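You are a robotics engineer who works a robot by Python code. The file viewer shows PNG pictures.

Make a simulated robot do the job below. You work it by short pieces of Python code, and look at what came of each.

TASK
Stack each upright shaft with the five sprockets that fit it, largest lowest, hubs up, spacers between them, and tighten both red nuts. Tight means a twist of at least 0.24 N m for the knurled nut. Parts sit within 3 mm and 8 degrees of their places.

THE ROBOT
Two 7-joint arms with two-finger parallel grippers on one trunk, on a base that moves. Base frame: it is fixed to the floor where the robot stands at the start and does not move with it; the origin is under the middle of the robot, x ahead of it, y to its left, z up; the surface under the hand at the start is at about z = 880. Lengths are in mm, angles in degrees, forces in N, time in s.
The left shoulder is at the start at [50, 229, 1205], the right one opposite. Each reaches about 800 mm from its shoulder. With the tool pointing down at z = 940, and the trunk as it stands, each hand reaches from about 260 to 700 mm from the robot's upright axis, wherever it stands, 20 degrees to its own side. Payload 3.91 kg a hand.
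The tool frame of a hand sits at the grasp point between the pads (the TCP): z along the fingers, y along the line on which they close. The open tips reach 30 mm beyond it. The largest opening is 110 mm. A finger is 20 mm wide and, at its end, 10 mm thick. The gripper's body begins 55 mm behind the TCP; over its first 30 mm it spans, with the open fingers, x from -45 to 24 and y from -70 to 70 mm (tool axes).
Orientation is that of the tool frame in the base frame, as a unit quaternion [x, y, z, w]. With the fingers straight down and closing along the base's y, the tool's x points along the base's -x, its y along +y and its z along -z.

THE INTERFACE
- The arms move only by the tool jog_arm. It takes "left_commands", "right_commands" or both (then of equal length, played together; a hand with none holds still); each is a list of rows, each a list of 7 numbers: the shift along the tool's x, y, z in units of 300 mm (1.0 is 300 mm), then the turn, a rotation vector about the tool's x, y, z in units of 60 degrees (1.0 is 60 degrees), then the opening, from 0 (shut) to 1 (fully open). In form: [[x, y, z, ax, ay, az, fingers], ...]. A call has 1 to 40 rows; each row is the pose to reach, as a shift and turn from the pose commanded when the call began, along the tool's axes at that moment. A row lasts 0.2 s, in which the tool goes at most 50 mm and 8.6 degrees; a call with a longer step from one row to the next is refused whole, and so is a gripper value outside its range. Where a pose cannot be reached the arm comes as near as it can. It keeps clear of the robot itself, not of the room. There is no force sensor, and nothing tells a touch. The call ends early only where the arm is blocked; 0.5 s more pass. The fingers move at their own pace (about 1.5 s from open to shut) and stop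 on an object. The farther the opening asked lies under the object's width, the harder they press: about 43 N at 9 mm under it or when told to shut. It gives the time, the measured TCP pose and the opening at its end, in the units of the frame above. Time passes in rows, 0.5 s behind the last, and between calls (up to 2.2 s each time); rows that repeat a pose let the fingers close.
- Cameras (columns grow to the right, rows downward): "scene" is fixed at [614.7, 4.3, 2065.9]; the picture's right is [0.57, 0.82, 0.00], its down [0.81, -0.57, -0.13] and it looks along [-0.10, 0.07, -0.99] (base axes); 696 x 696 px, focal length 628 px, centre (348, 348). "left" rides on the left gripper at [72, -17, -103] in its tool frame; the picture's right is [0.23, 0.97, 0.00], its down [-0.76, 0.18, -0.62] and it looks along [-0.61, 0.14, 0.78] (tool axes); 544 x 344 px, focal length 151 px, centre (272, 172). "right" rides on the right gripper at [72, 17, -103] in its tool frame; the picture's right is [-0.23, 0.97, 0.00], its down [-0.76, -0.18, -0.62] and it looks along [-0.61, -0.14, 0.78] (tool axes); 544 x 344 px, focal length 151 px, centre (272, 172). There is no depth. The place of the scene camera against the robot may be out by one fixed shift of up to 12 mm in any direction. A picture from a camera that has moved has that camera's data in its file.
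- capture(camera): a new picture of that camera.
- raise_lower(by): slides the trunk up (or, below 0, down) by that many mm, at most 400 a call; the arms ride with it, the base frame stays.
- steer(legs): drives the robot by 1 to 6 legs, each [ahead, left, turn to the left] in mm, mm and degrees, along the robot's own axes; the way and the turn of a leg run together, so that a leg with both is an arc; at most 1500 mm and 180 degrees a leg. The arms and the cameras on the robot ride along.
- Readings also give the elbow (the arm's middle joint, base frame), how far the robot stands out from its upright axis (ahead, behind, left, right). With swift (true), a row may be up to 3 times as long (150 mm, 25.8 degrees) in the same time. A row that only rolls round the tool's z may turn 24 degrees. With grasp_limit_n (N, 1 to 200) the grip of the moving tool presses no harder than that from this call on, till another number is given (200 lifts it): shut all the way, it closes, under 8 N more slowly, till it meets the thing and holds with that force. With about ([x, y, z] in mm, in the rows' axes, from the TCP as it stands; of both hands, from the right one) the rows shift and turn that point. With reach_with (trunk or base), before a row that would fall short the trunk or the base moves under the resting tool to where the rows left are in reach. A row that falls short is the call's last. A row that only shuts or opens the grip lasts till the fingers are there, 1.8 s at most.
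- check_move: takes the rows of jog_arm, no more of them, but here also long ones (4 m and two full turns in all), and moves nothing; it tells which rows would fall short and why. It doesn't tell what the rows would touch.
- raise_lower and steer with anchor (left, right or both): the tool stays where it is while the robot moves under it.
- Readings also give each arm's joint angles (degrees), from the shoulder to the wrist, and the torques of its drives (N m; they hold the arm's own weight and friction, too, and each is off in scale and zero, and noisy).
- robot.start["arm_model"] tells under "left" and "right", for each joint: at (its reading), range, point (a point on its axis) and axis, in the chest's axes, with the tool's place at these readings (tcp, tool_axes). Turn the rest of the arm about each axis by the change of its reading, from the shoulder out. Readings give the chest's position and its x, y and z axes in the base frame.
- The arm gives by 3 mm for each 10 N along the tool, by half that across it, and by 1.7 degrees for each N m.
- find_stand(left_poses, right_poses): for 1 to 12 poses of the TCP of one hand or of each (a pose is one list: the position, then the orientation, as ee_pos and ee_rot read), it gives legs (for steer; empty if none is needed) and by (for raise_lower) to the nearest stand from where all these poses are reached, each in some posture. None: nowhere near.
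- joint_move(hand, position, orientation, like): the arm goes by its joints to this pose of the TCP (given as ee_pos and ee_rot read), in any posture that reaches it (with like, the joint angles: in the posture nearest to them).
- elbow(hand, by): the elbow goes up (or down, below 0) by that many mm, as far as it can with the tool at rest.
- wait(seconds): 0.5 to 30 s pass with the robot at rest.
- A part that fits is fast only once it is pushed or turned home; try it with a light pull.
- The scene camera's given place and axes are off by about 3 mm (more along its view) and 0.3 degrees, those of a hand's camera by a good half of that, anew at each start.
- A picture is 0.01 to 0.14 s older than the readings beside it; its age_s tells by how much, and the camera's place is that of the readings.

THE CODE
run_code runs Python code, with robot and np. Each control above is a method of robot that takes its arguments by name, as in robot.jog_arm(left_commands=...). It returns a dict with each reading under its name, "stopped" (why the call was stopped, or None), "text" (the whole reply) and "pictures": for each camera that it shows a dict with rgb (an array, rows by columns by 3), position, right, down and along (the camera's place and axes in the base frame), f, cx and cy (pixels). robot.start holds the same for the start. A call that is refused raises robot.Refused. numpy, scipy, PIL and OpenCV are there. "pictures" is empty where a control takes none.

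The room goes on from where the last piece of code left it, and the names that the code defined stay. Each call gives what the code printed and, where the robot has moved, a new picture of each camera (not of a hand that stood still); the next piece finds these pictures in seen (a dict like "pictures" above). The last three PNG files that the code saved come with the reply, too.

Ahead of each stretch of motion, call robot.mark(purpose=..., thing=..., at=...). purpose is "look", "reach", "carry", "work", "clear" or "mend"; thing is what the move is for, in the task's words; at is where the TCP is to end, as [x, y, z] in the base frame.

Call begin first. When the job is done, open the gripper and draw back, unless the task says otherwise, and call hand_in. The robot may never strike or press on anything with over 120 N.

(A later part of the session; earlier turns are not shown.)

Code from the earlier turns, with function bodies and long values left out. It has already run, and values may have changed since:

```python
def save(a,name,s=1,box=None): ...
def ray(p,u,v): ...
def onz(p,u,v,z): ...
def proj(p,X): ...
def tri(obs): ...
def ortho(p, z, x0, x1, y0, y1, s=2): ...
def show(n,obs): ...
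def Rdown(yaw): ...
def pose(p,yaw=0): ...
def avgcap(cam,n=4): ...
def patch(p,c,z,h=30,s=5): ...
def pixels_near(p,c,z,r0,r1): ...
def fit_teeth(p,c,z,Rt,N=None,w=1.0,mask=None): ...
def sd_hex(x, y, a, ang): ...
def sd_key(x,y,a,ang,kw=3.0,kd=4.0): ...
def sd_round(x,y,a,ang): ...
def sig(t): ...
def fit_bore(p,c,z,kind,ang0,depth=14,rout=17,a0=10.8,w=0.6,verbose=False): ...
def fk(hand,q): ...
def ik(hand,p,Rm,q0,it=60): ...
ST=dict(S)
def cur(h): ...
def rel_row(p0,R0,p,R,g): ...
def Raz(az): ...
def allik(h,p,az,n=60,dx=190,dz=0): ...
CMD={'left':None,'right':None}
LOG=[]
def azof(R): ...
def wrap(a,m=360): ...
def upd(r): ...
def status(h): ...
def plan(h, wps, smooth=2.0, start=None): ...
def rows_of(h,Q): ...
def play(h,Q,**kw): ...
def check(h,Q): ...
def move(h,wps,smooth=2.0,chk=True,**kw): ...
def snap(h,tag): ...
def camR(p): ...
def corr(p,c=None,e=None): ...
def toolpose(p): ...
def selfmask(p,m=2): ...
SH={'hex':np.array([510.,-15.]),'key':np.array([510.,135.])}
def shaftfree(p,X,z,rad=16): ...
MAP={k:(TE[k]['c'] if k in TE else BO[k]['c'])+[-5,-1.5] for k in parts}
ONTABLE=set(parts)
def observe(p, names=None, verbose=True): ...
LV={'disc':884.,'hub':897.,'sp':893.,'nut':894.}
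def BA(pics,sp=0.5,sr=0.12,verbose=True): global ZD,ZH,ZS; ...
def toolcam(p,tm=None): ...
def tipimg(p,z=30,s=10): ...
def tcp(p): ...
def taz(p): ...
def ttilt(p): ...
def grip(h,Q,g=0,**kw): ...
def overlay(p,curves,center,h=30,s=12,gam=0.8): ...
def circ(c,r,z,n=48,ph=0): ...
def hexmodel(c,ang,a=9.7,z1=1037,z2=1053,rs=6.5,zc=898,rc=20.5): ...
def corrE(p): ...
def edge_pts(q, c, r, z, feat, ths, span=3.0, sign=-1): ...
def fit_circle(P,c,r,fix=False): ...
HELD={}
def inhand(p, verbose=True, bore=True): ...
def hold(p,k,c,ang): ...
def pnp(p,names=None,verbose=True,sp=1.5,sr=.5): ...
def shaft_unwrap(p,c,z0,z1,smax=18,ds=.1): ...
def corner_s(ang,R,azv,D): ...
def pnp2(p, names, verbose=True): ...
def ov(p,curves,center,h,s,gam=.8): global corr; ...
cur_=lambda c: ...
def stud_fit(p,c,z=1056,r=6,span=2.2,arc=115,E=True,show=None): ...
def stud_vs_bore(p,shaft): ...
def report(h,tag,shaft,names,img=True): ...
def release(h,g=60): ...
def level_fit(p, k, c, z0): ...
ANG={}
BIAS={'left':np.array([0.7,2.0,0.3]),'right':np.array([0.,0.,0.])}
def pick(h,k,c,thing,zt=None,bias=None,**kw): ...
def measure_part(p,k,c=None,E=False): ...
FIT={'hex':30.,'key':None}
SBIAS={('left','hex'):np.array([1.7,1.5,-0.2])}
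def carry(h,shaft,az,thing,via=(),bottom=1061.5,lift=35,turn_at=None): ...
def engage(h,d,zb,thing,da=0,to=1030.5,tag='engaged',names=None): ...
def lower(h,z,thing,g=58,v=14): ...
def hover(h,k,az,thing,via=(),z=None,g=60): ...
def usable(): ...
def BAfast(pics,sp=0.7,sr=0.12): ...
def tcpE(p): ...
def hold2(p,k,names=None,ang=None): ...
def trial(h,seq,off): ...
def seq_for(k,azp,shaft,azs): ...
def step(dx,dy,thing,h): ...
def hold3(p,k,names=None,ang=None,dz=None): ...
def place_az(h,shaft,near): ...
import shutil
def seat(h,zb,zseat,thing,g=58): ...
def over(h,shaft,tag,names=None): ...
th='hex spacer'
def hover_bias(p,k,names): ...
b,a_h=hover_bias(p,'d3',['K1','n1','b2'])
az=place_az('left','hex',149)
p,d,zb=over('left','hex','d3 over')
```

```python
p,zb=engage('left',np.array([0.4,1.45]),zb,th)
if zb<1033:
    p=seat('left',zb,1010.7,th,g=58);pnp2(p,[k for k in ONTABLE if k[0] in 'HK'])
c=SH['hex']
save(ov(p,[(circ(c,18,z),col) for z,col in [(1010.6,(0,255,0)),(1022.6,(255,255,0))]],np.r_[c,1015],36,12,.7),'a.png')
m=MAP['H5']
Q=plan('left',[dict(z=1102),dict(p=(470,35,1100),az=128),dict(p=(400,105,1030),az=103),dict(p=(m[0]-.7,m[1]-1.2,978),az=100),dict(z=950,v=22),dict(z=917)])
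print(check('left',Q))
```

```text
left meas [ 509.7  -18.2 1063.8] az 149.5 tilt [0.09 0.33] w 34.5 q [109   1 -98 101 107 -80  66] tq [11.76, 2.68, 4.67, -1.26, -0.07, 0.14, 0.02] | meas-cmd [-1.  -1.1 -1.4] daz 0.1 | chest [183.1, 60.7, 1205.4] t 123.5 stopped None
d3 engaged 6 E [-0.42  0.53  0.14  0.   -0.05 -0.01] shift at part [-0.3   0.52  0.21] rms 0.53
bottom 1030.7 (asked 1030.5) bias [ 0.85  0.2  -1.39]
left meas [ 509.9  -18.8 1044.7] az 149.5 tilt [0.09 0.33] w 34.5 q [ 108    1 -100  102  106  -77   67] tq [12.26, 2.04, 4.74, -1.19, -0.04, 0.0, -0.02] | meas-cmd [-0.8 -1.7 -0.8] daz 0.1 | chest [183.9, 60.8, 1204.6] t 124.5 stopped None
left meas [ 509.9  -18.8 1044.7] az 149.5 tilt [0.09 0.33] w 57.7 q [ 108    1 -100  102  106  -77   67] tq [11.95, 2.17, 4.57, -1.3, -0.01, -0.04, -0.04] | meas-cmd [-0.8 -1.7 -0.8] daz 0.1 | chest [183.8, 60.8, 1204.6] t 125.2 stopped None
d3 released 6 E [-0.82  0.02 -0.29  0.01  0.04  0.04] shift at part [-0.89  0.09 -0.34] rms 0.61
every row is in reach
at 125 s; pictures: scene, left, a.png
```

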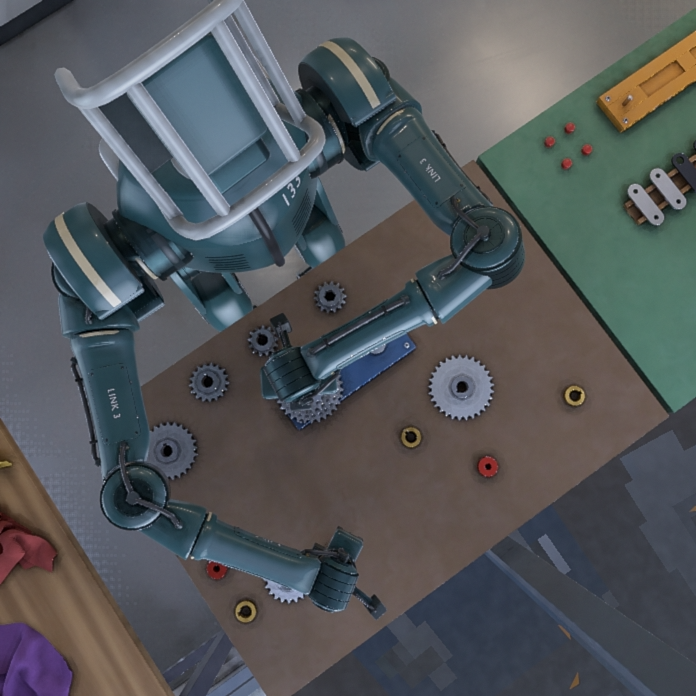

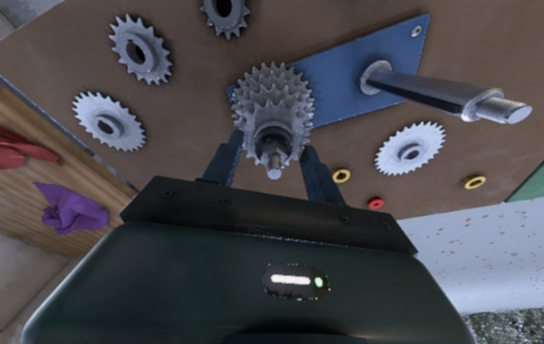

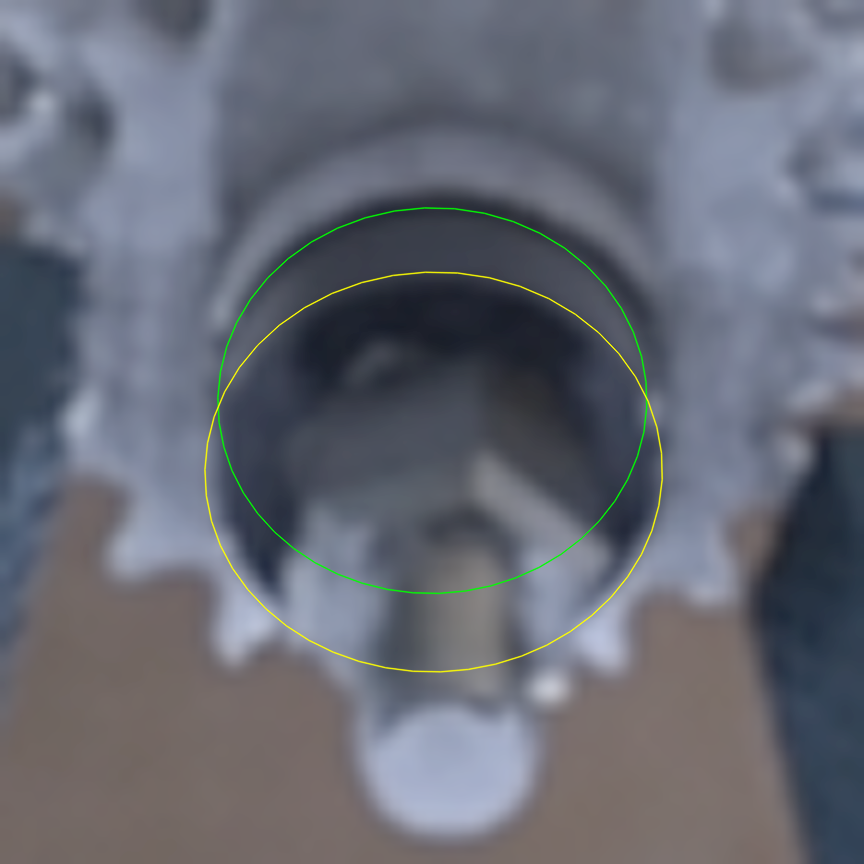

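```python
BIAS['left']=np.array([0.7,1.0,-1.2])
th='smallest hex-bore sprocket'
p,c,a=hover('left','H5',100,th,via=[dict(z=1102),dict(p=(470,35,1100),az=128),dict(p=(400,105,1030),az=103)],g=60)
b,a_h=hover_bias(p,'H5',['H5','K5','K4'])
```

```text
left meas [386.3 112.8 949.1] az 100.0 tilt [0. 0.] w 59.9 q [  97   16 -112  141   79  -72   45] tq [10.29, 0.63, 3.41, 0.73, 0.03, -0.04, -0.07] | meas-cmd [ 0.1 -2.  -0.9] daz -0.0 | chest [183.8, 60.8, 1204.5] t 128.2 stopped None
TCP-cmd [ 1.99 -0.96 -1.39] az 100.02
H5 centre [389.15 115.36] -map [ 2.29 -0.43] ang 34.9 (map 34.8, bore 34.3) bore c [389.17 115.59] a 10.31 R 28.96
H5 hover 2 E [-1.76  0.1  -0.14  0.07  0.14 -0.06] shift at part [-2.16  0.22 -0.3 ] rms 0.72
H5 centre [386.86 115.74] -map [-0.01 -0.04] ang 34.9 (map 34.8, bore 34.2) bore c [386.89 115.98] a 10.28 R 28.89
bias [-0.1  -0.72 -1.42]
at 128 s; pictures: scene, left, a.png
```

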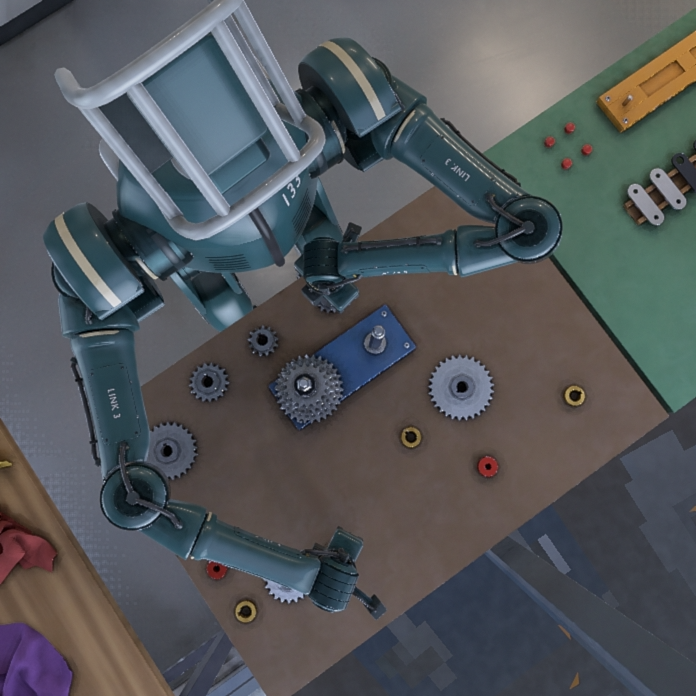

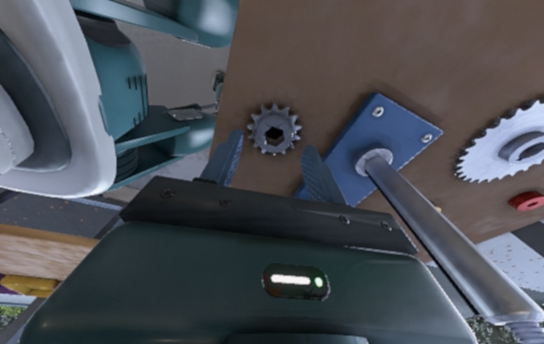

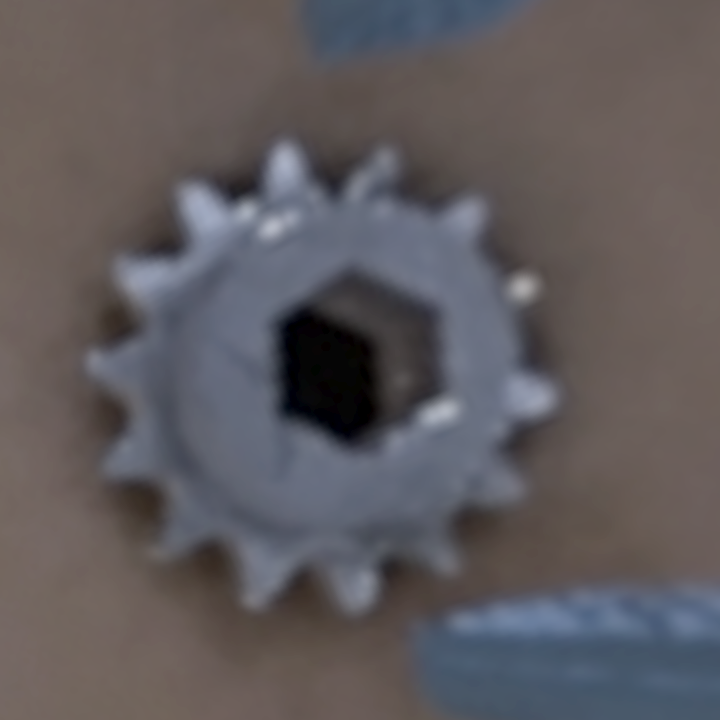

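```python
p=pick('left','H5',MAP['H5'],th,bias=b)
assert 38<ST['left_gripper_width']<41
hold3(p,'H5',['H5','K5','K4','K1'])
SBIAS['left','hex']=np.array([0.3,-0.5,-1.5])
az=place_az('left','hex',95);print(az)
r=carry('left','hex',az,th,via=[(410,92,1035),(455,44)])
p,d,zb=over('left','hex','H5 over')
```

```text
left meas [385.5 114.7 918.1] az 100.0 tilt [ 0.09 -0.07] w 39.2 q [  93   15 -117  139   72  -71   46] tq [9.75, -0.11, 3.28, 1.08, -0.01, 0.02, -0.07] | meas-cmd [-1.5 -1.8 -1.3] daz -0.0 | chest [183.9, 60.8, 1204.5] t 130.4 stopped None
TCP [387.9  115.8  918.56] -cmd [ 0.94 -0.7  -0.85] az 100.01
H5 gripped 1 E [-1.1   0.21 -0.36  0.04  0.09 -0.04] shift at part [-1.37  0.27 -0.46] rms 0.46
z estimates [918.1 918.1 914.7]
H5 centre [386.33 115.59] -map [-0.53 -0.19] ang 34.3 (map 34.8, bore 35.7) bore c [386.64 116.35] a 10.22 R 29.14
held H5 off [-0.44 -0.31 28.  ] z0 917.08 bias [-0.38 -0.45 -2.33] daz 0.01
95.65711615500138
left meas [ 510.8  -16.6 1097.5] az 95.8 tilt [0. 0.] w 39.2 q [108   2 -91 100 108 -86  13] tq [12.3, 2.17, 4.94, -1.54, -0.08, 0.06, -0.05] | meas-cmd [ 0.1 -1.2 -2. ] daz 0.1 | chest [183.9, 60.8, 1204.9] t 132.9 stopped None
H5 over 4 E [-0.95 -0.31 -0.18  0.02  0.27  0.09] shift at part [-1.45 -0.23 -0.32] rms 0.80
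code6:22: RuntimeWarning: overflow encountered in exp
  s=1/(1+np.exp(-(q[2]+q[3]*np.cos(N*(th-q[4]))-r)/q[5]))
TCP [ 513.08  -16.34 1098.14] az 95.77 tilt [0.02 0.01] {'pred': [512.83, -16.81], 'pang': 30.11, 'teeth': [512.8, -16.23], 'tang': 29.65, 'R': 30.26, 'bore': [513.28, -16.65], 'bang': 31.07, 'a': 10.4, 'bottom': 1061.74}
bias [ 0.98 -1.14 -1.66] err [-0.69  0.64] err by bore [-1.13  0.48] bottom 1061.4 cmd [ 510.66  -15.43 1099.48] 95.7
at 133 s; pictures: scene, left, a.png
```

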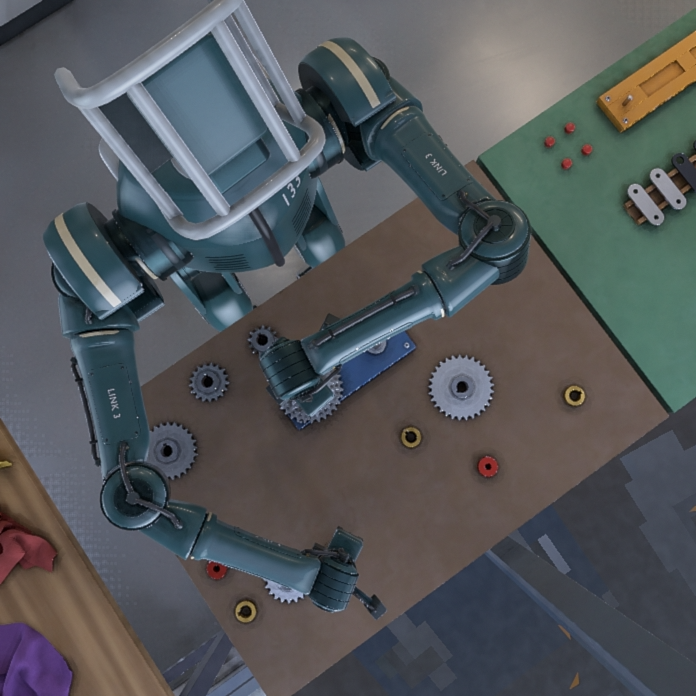

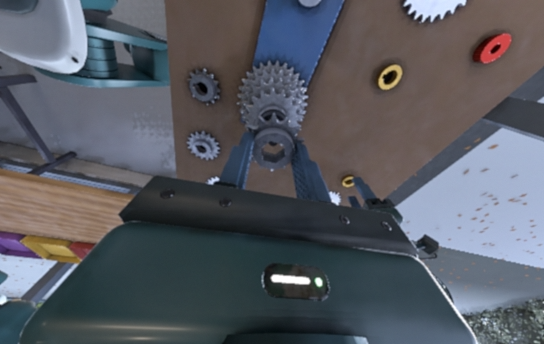

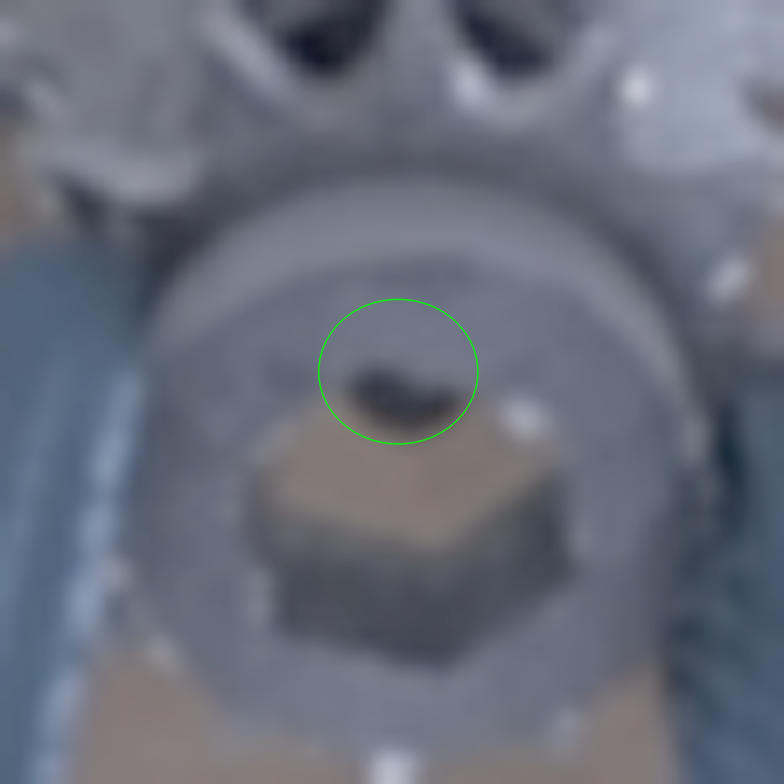

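```python
HELD['left']['z0']=917.9
p,zb=engage('left',np.array([-0.85,0.6]),zb-.8,th)
if zb<1033:
    p=seat('left',zb,1022.7,th,g=58);pnp2(p,[k for k in ONTABLE if k[0] in 'HK']);level_fit(p,'H5',SH['hex'],1028)
c=SH['hex']
save(ov(p,[(circ(c,20,z),col) for z,col in [(1040.7,(255,255,0))]],np.r_[c,1035],42,10,.7),'a.png')
q=[x for x in LOG if x['tag']=='d3 released'][0];save(q['rgb'],'b.png',8,(400,60,544,150))
q=[x for x in LOG if x['tag']=='d4 gripped'][0];save(q['rgb'],'c.png',10,(330,65,410,140))
```

```text
left meas [ 509.7  -16.3 1067.7] az 95.8 tilt [ 0.17 -0.15] w 39.2 q [106   2 -94 102 104 -84  14] tq [11.87, 1.05, 4.58, -0.77, 0.34, -0.37, 0.0] | meas-cmd [-0.1 -1.5 -1.7] daz 0.1 | chest [184.1, 60.6, 1204.9] t 134.6 stopped None
H5 engaged 4 E [-0.71 -0.01 -0.14  0.03  0.14  0.07] shift at part [-0.93  0.09 -0.24] rms 0.72
bottom 1031.5 (asked 1030.5) bias [ 0.78 -1.02 -0.63]
left meas [ 509.7  -15.3 1060.2] az 95.8 tilt [ 0.17 -0.15] w 39.2 q [105   2 -95 102 103 -83  14] tq [11.5, 1.39, 4.34, -0.28, 0.35, -0.45, 0.05] | meas-cmd [-0.1 -0.5 -0.7] daz 0.1 | chest [184.1, 60.5, 1204.9] t 135.5 stopped None
left meas [ 508.6  -15.2 1059.6] az 95.8 tilt [ 0.17 -0.15] w 58.2 q [105   2 -95 102 103 -83  14] tq [12.15, 1.41, 4.72, -1.28, -0.01, -0.08, -0.09] | meas-cmd [-1.2 -0.4 -1.3] daz 0.1 | chest [183.8, 60.8, 1204.9] t 136.3 stopped None
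H5 released 2 E [-0.72 -0.18  0.26 -0.11  0.13 -0.03] shift at part [-1.05 -0.43  0.33] rms 0.70
H5 disc top z 1057.5 centre [515.  -20.8] R 31.8 (28.3) phase 2.9
at 136 s; pictures: scene, left, a.png, b.png, c.png
```

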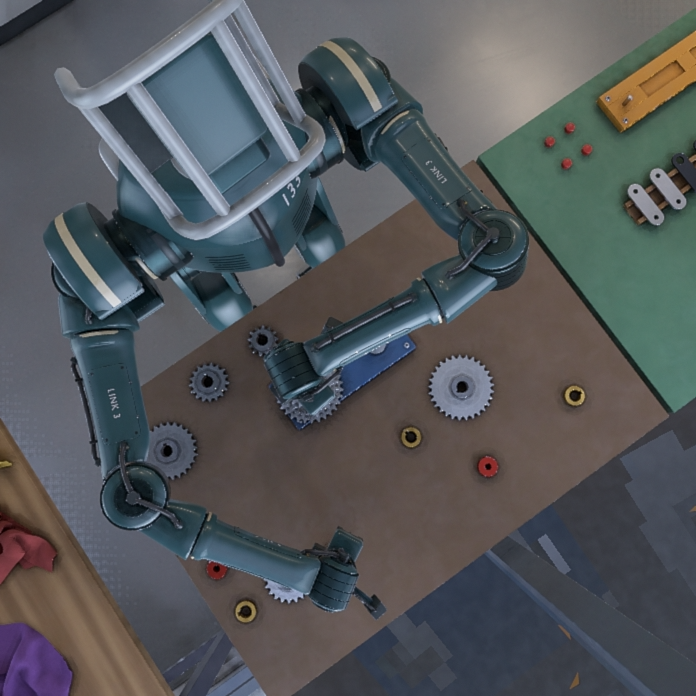

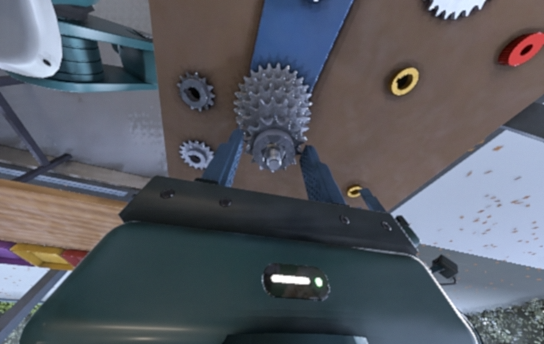

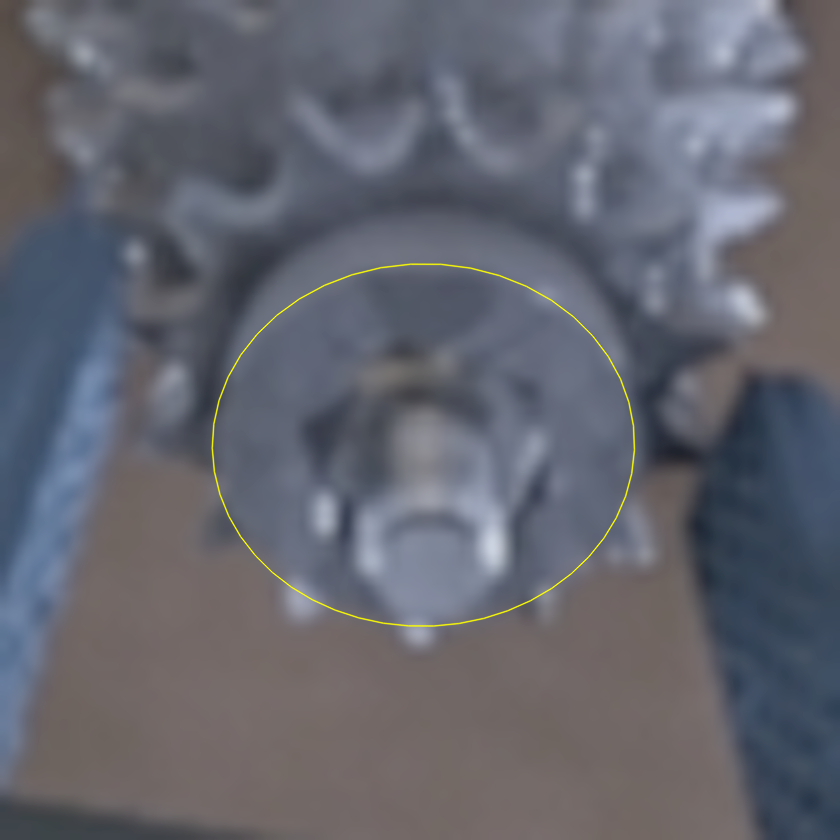

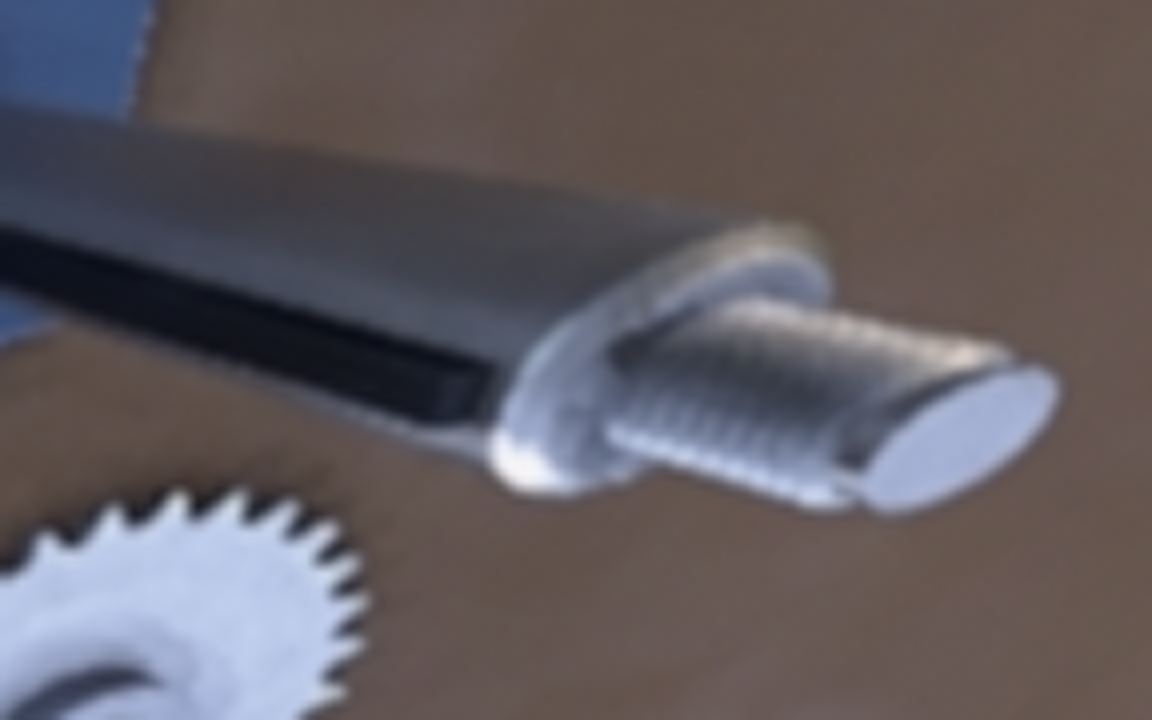

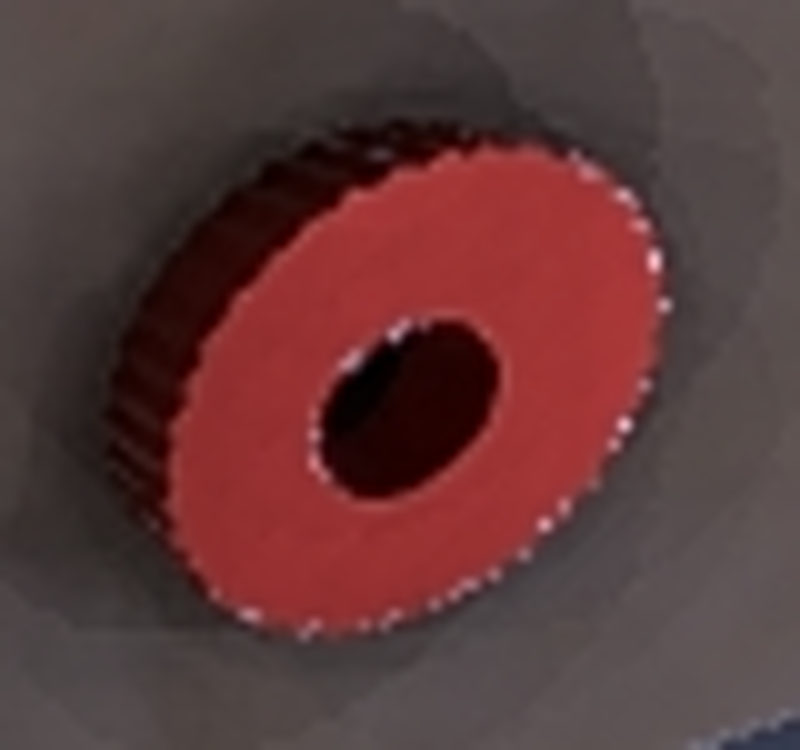

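```python
q=[x for x in LOG if x['tag']=='d3 released'][0]
def keymodel(c,ang,w=5,ro=13,z=1032,z0=990):
    u=np.array([np.cos(np.radians(ang)),np.sin(np.radians(ang))]);v=np.array([-u[1],u[0]])
    P=[c+u*r+v*s for r,s in [(10.2,-w/2),(ro,-w/2),(ro,w/2),(10.2,w/2)]]
    return [(np.array([np.r_[a,z] for a in P]),(255,255,0))]+[(np.array([np.r_[a,z],np.r_[a,z0]]),(255,0,0)) for a in P]+[(circ(c,10.5,1036),(0,255,0)),(circ(c,5,1057.6),(0,255,0))]
save(ov(q,keymodel(SH['key'],270),np.r_[SH['key'],1035],50,14,.55)[350:1100],'b.png')
th='largest keyed sprocket'
BIAS['left']=np.array([0.3,-0.3,-1.0])
p,c,a=hover('left','K1',110,th,via=[dict(z=1102),dict(p=(590,85,1100))],g=62)
b,a_h=hover_bias(p,'K1',['K1','b1','n1','b2'])
```

```text
left meas [670.9 219.9 950.6] az 110.2 tilt [ 0.09 -0.07] w 62.5 q [  94   35 -106   93   92  -76  -13] tq [14.79, -0.49, 4.76, -0.1, -0.05, -0.09, 0.02] | meas-cmd [-0.   0.1  0.6] daz 0.2 | chest [182.3, 61.3, 1203.7] t 139.3 stopped None
TCP-cmd [1.71 1.71 0.35] az 110.20
K1 centre [672.36 219.75] -map [1.12 0.25] ang 283.2 (map 283.2, bore 284.1) bore c [672.2  220.11] a 10.77 R 58.44
K1 hover 3 E [-0.73 -0.32  0.14  0.04  0.09 -0.11] shift at part [-1.04 -0.31  0.04] rms 0.65
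K1 centre [671.27 219.46] -map [ 0.02 -0.05] ang 283.1 (map 283.2, bore 284.0) bore c [671.12 219.8 ] a 10.77 R 58.44
bias [0.68 1.43 0.46]
at 139 s; pictures: scene, left, b.png, a.png
```

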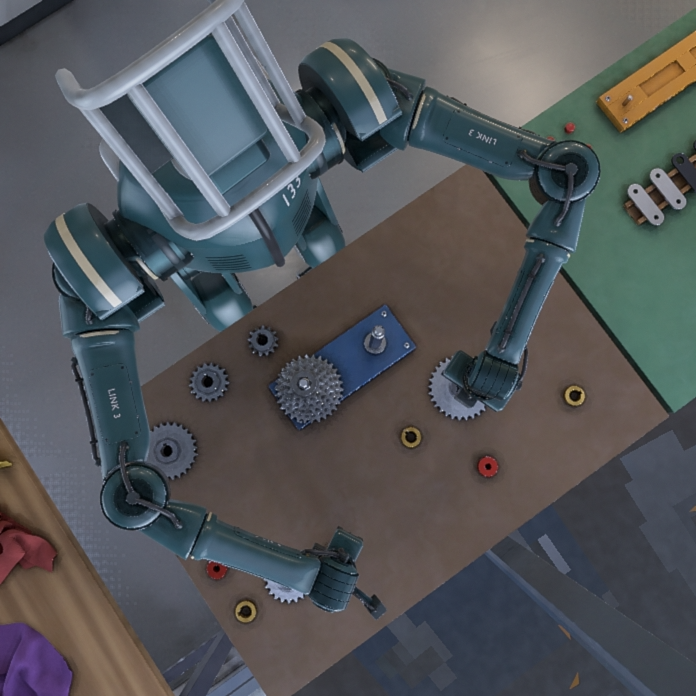

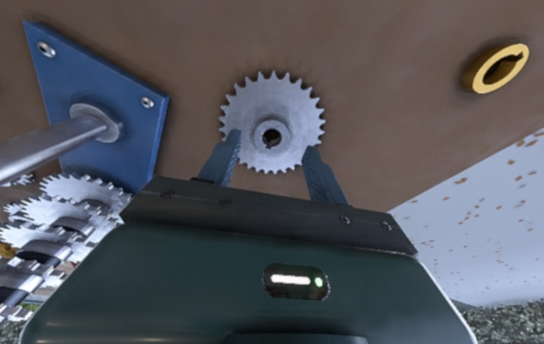

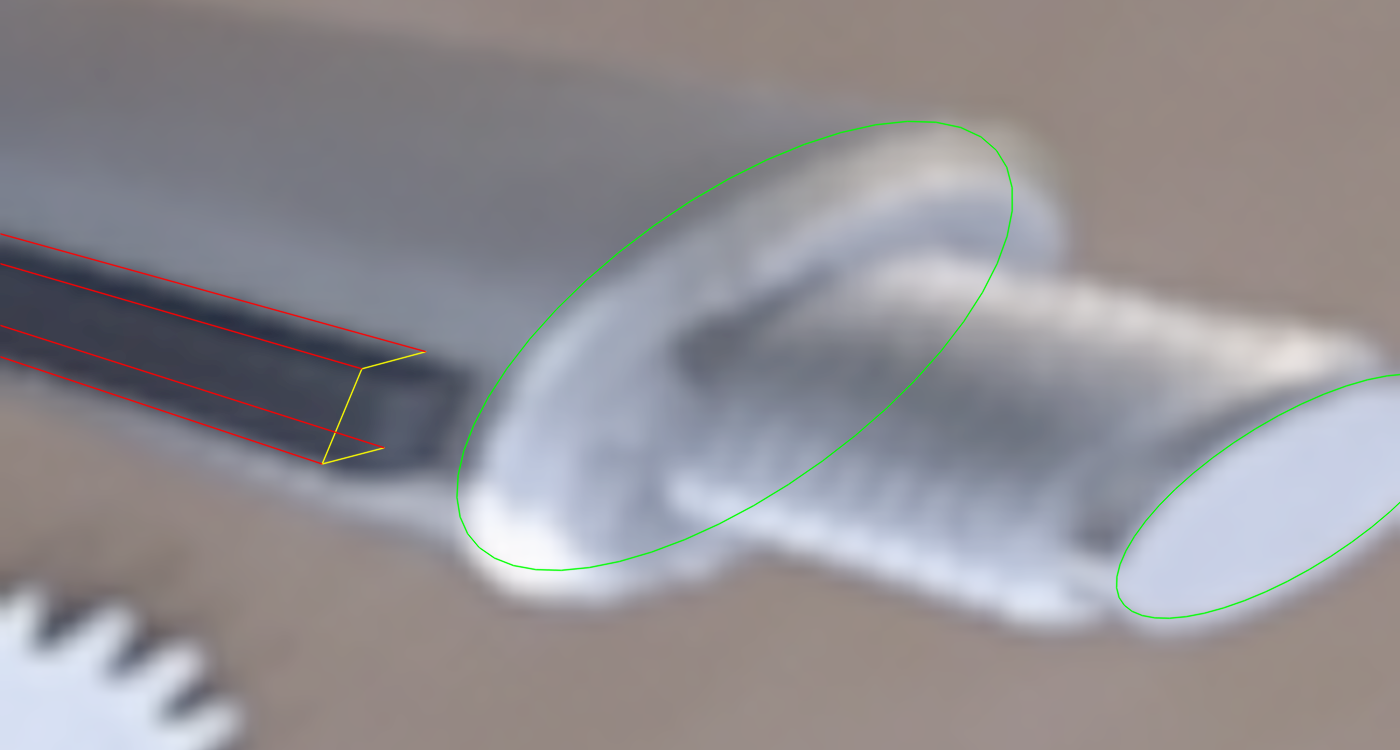

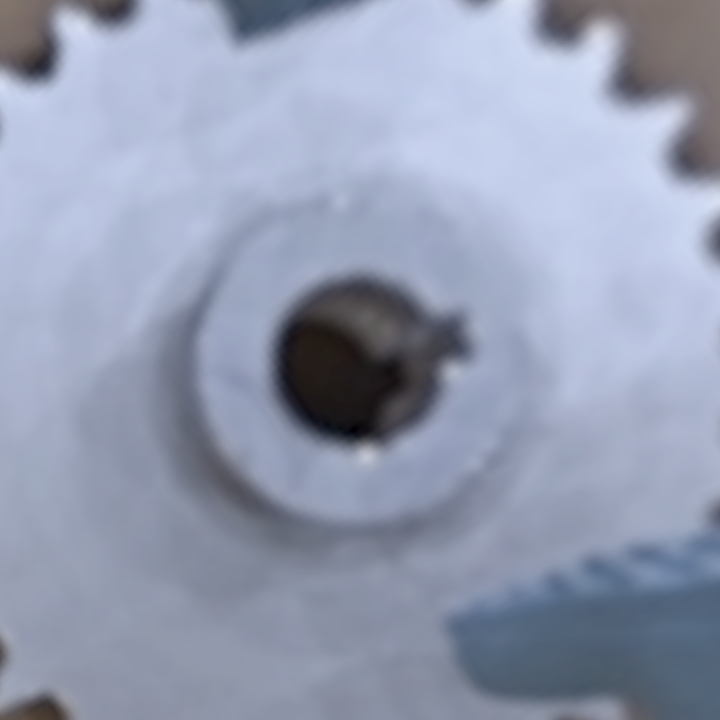

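```python
FIT['key']=270.0
p=pick('left','K1',MAP['K1'],th,bias=b)
assert 38<ST['left_gripper_width']<41
hold3(p,'K1',['K1','b1','n1','b2'])
SBIAS['left','key']=np.array([0.8,0.0,-1.0])
az=place_az('left','key',96);print(az)
r=carry('left','key',az,th,via=[(622,193)],lift=50)
p,d,zb=over('left','key','K1 over',names=['K2','K3','K4','K5','b2','n1'])
```

```text
left meas [670.2 218.1 919.7] az 110.2 tilt [ 0.09 -0.07] w 39.5 q [  90   34 -107   92   89  -73  -12] tq [14.1, -0.04, 4.58, 0.0, 0.0, -0.03, -0.04] | meas-cmd [-0.4  0.   2.2] daz 0.2 | chest [182.4, 61.2, 1203.7] t 141.2 stopped None
TCP [672.44 219.8  918.7 ] -cmd [1.87 1.72 1.18] az 110.25
K1 gripped 2 E [-1.35  0.19 -0.18  0.08  0.11 -0.04] shift at part [-1.64  0.34 -0.35] rms 0.64
z estimates [918.4 919.7 918.4]
K1 centre [671.3  219.38] -map [ 0.06 -0.13] ang 283.1 (map 283.2, bore 281.6) bore c [671.29 219.63] a 10.88 R 58.73
held K1 off [-0.78  0.12 28.  ] z0 918.52 bias [0.28 2.03 0.99] daz 0.25
96.86654181999754
left meas [ 509.   134.1 1100.1] az 97.1 tilt [ 0.17 -0.15] w 39.5 q [110  32 -93 123 108 -87   7] tq [12.38, 0.54, 5.13, -1.73, -0.09, 0.03, -0.06] | meas-cmd [-0.8 -0.6 -0.3] daz 0.2 | chest [184.2, 61.3, 1206.7] t 143.9 stopped None
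K1 over 4 E [-0.7   0.24  0.51 -0.02  0.17 -0.2 ] shift at part [-1.32  0.11  0.45] rms 0.51
TCP [ 512.57  135.13 1099.77] az 97.05 tilt [ 0.14 -0.22] {'pred': [512.86, 134.27], 'pang': 269.93, 'teeth': [512.67, 133.94], 'tang': 270.01, 'R': 58.9, 'bore': [512.45, 133.92], 'bang': 275.5, 'a': 11.22, 'bottom': 1061.93}
bias [ 1.46  0.58 -0.2 ] err [-0.73 -0.47] err by bore [-0.33 -0.13] bottom 1062.4 cmd [ 509.79  134.66 1100.42] 96.9
at 144 s; pictures: scene, left, a.png
```

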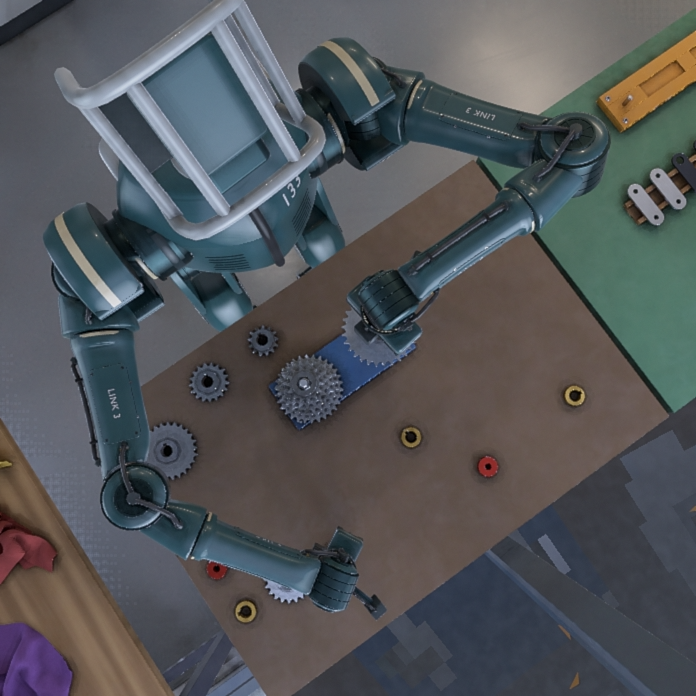

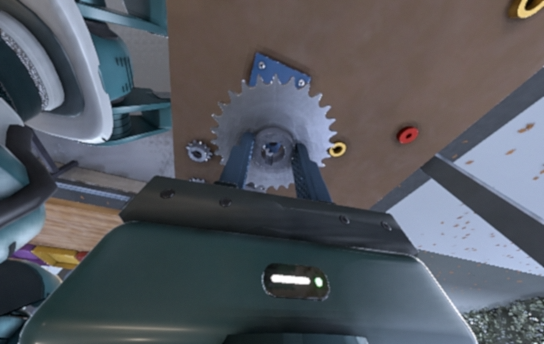

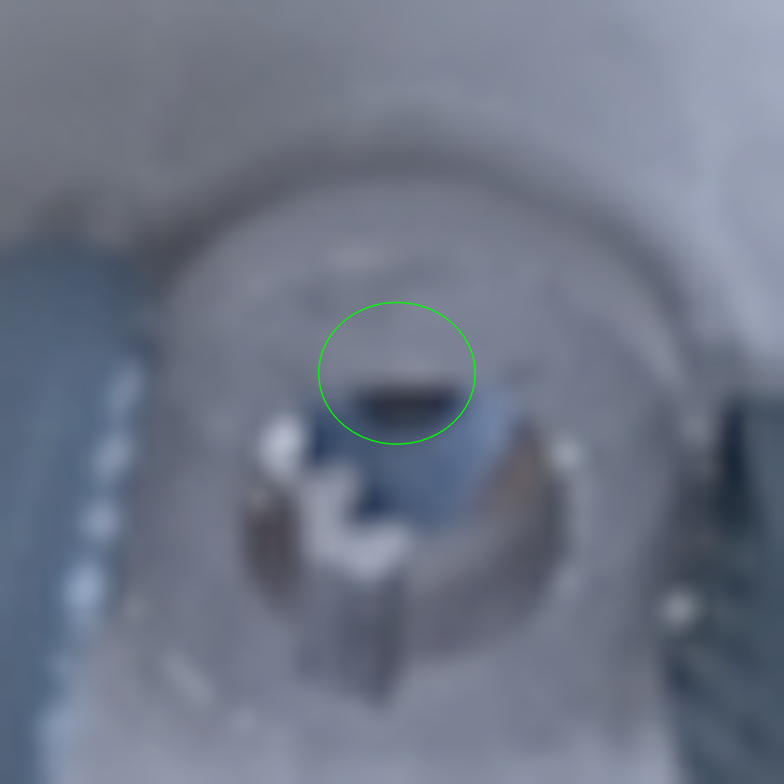

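```python
NK=['K2','K3','K4','K5','b2','n1','b1','b4','n2']
p,zb=engage('left',np.array([-0.25,-0.35]),zb,th,to=1027,names=NK)
save(ov(p,[(circ(SH['key'],6,1056.5),(0,255,0))],np.r_[SH['key'],1048],30,14,.6),'a.png')
```

```text
left meas [ 510.5  133.9 1063.6] az 97.0 tilt [ 0.18 -0.31] w 39.5 q [106  31 -97 124 102 -84   8] tq [12.11, -0.1, 4.83, -0.86, 0.29, -0.56, -0.02] | meas-cmd [ 1.  -0.4 -1.4] daz 0.1 | chest [183.4, 60.7, 1208.7] t 145.8 stopped None
K1 engaged 4 E [-0.81  0.27  0.96 -0.07  0.15 -0.14] shift at part [-1.32  0.04  0.98] rms 0.56
bottom 1026.0 (asked 1027.0) bias [ 2.11  0.55 -1.19]
at 146 s; pictures: scene, left, a.png
```

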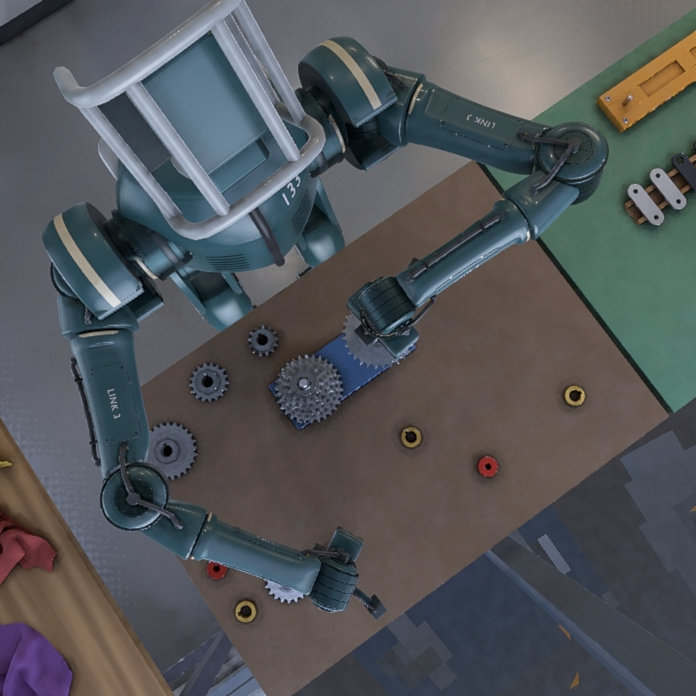

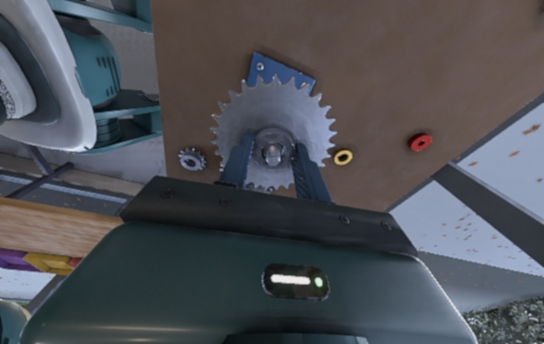

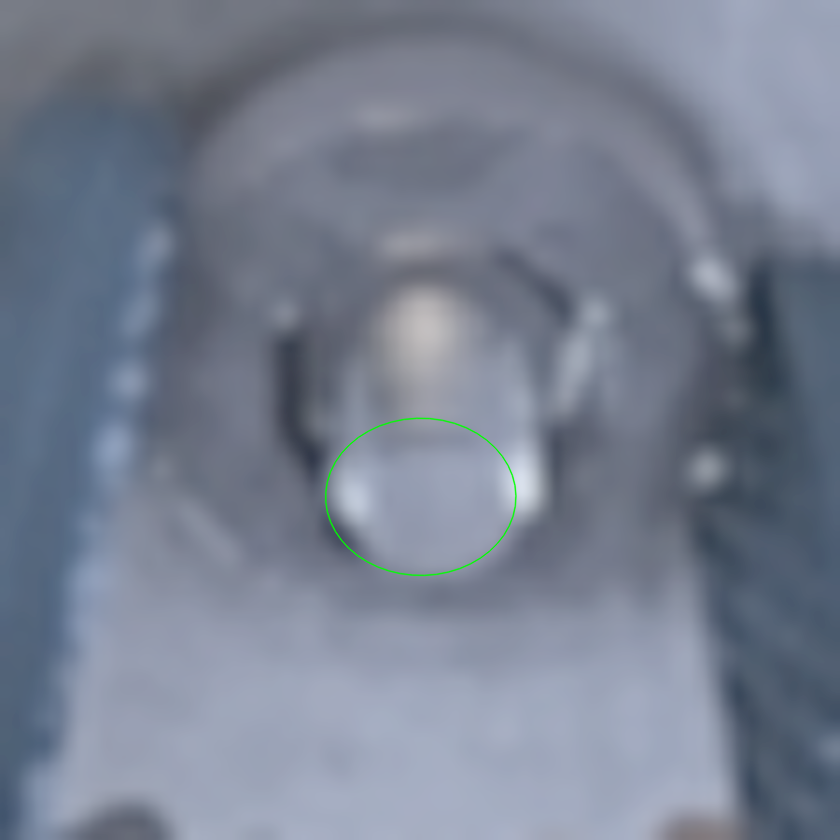

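```python
p=seat('left',zb,902.9,th,g=58);pnp2(p,NK);z=level_fit(p,'K1',SH['key'],908)
save(p['rgb'],'a.png',5,(170,30,370,210))
```

```text
left meas [ 509.8  134.  1006.9] az 97.0 tilt [ 0.1  -0.24] w 39.5 q [ 101   30 -103  125   93  -79   10] tq [12.96, -0.64, 4.7, -0.15, 0.37, -0.38, 0.0] | meas-cmd [ 0.3 -0.3 -1. ] daz 0.1 | chest [183.4, 60.7, 1208.7] t 147.5 stopped None
left meas [ 511.3  134.2 1008.4] az 97.0 tilt [ 0.09 -0.08] w 58.4 q [ 101   30 -103  125   94  -79   10] tq [11.01, -0.84, 4.1, -0.6, -0.04, -0.02, -0.07] | meas-cmd [ 1.8 -0.1  0.5] daz 0.1 | chest [182.9, 60.8, 1208.7] t 148.3 stopped None
K1 released 1 E [ 0.05  0.53 -0.23  0.1   0.02  0.08] shift at part [ 0.09  0.8  -0.36] rms 0.36
K1 disc top z 910.2 centre [511.5 134.2] R 57.8 (58.4) phase 10.2
at 148 s; pictures: scene, left, a.png
```

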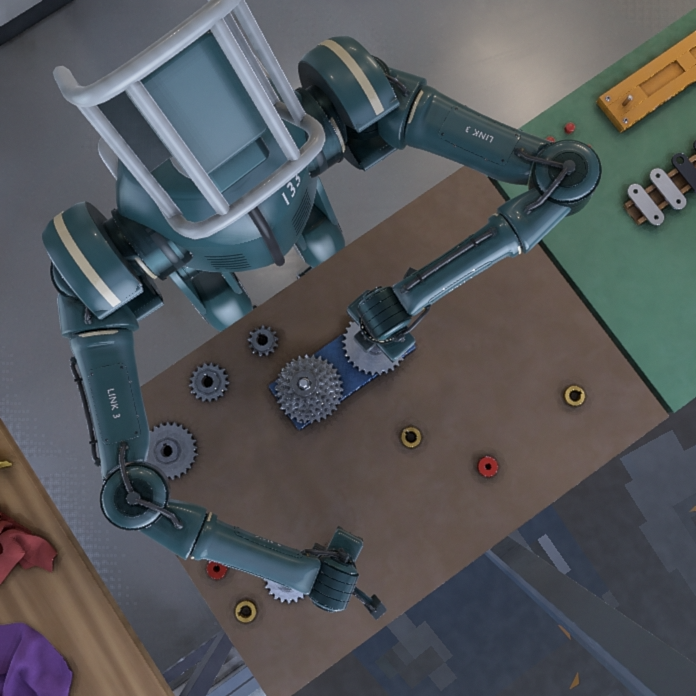

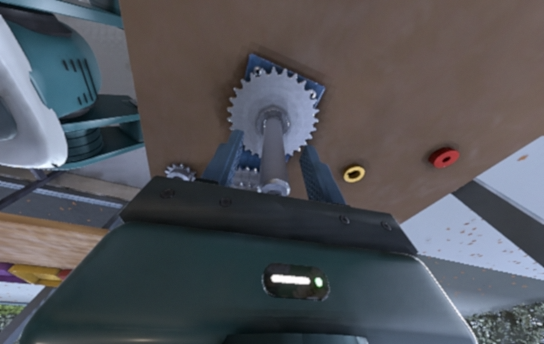

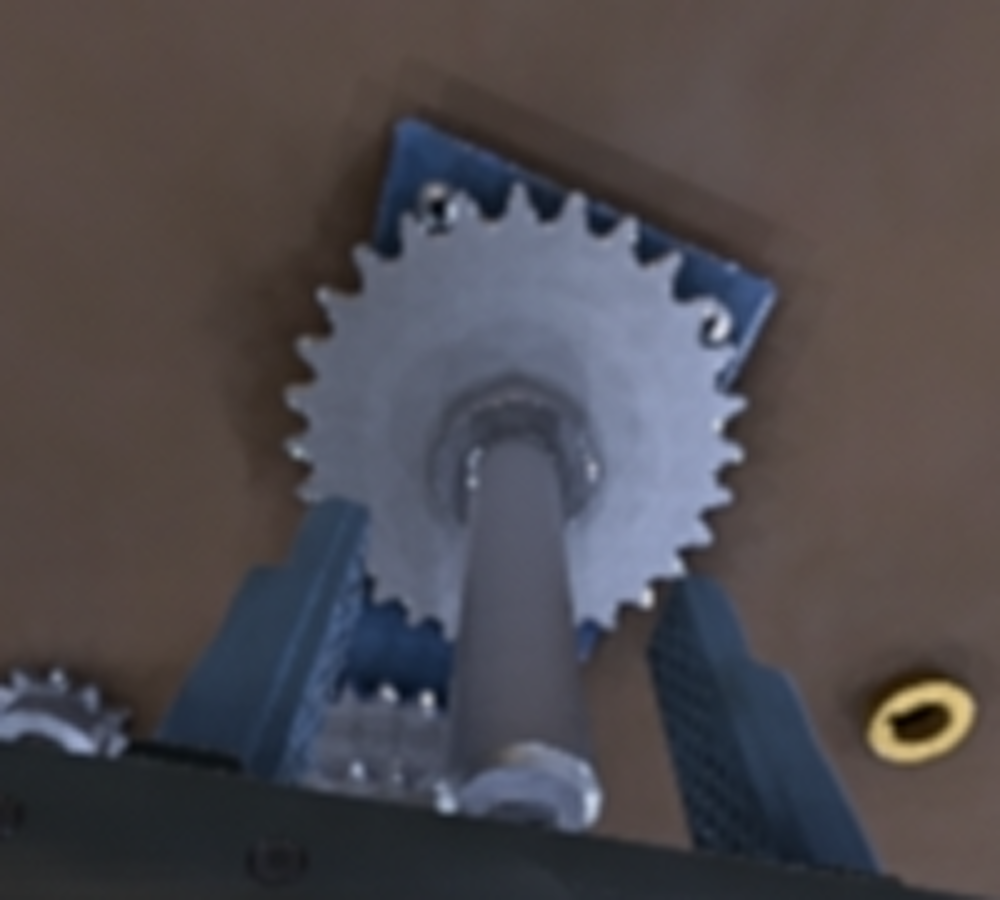

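```python
th='keyed spacer'
BIAS['left']=np.array([0.3,0.8,-0.3])
pL,cL,aL=hover('left','b1',45,th,via=[dict(z=1102),dict(p=(580,192,1098),az=85)],g=58)
bL,aL=hover_bias(pL,'b1',['b1','n1','b2'])
shutil.copy('a.png','b.png')
pR=snap('right','b3 hover2');b,a_h=hover_bias(pR,'b3',['b3','K3','b4','b2'])
p=pick('right','b3',MAP['b3'],th,bias=b)
assert 33<ST['right_gripper_width']<36
hold3(p,'b3',['K3','b4','b2'])
save(patch(corrE(p),MAP['b3'],LV['sp'],24,16),'a.png')
```

```text
left meas [803.8 382.3 943.8] az 45.3 tilt [0. 0.] w 58.4 q [  86   30  -98   42   95  -81 -122] tq [17.63, 0.6, 3.24, -0.26, -0.11, 0.06, 0.03] | meas-cmd [-1.8  0.1 -1.2] daz 0.3 | chest [183.2, 59.9, 1205.8] t 151.6 stopped None
TCP-cmd [-0.88 -0.17  0.21] az 45.27
b1 centre [806.08 379.87] -map [ 0.13 -3.1 ] ang 83.8 (map 86.7, bore 83.8) bore c [806.08 379.87] a 10.88 
b1 hover 1 E [-0.23  2.07 -0.57  0.2   0.01 -0.05] shift at part [-0.31  2.56 -0.79] rms 0.86
b1 centre [805.95 382.86] -map [ 0.01 -0.11] ang 83.8 (map 86.7, bore 83.8) bore c [805.95 382.86] a 10.82 
bias [-1.19  2.41 -0.78]
b3 hover2 1 E [ 0.31  0.21 -0.16  0.03 -0.04 -0.01] shift at part [ 0.4   0.28 -0.22] rms 0.17
b3 centre [ 779.69 -143.  ] -map [-0.02 -0.02] ang 194.4 (map 197.1, bore 194.4) bore c [ 779.69 -143.  ] a 11.01 
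bias [1.19 4.5  1.91]
right meas [ 781.2 -143.4  913.4] az 27.9 tilt [0.22 0.06] w 34.2 q [  86   25 -103   56  -85   75    4] tq [13.76, 0.3, 4.06, -1.11, -0.15, -0.14, -0.01] | meas-cmd [2.7 4.1 2.5] daz -0.1 | chest [183.1, 59.9, 1205.8] t 153.8 stopped None
TCP [ 780.65 -142.85  912.66] -cmd [2.12 4.64 1.77] az 27.81
no pnp
z estimates [912.7 912.9]
b3 centre [ 779.43 -143.5 ] -map [-0.29 -0.52] ang 194.7 (map 197.1, bore 194.7) bore c [ 779.43 -143.5 ] a 10.93 
held b3 off [-1.45 -0.05 28.  ] z0 912.74 bias [2.12 4.64 1.85] daz -0.19
at 154 s; pictures: scene, right, left, b.png, a.png
```

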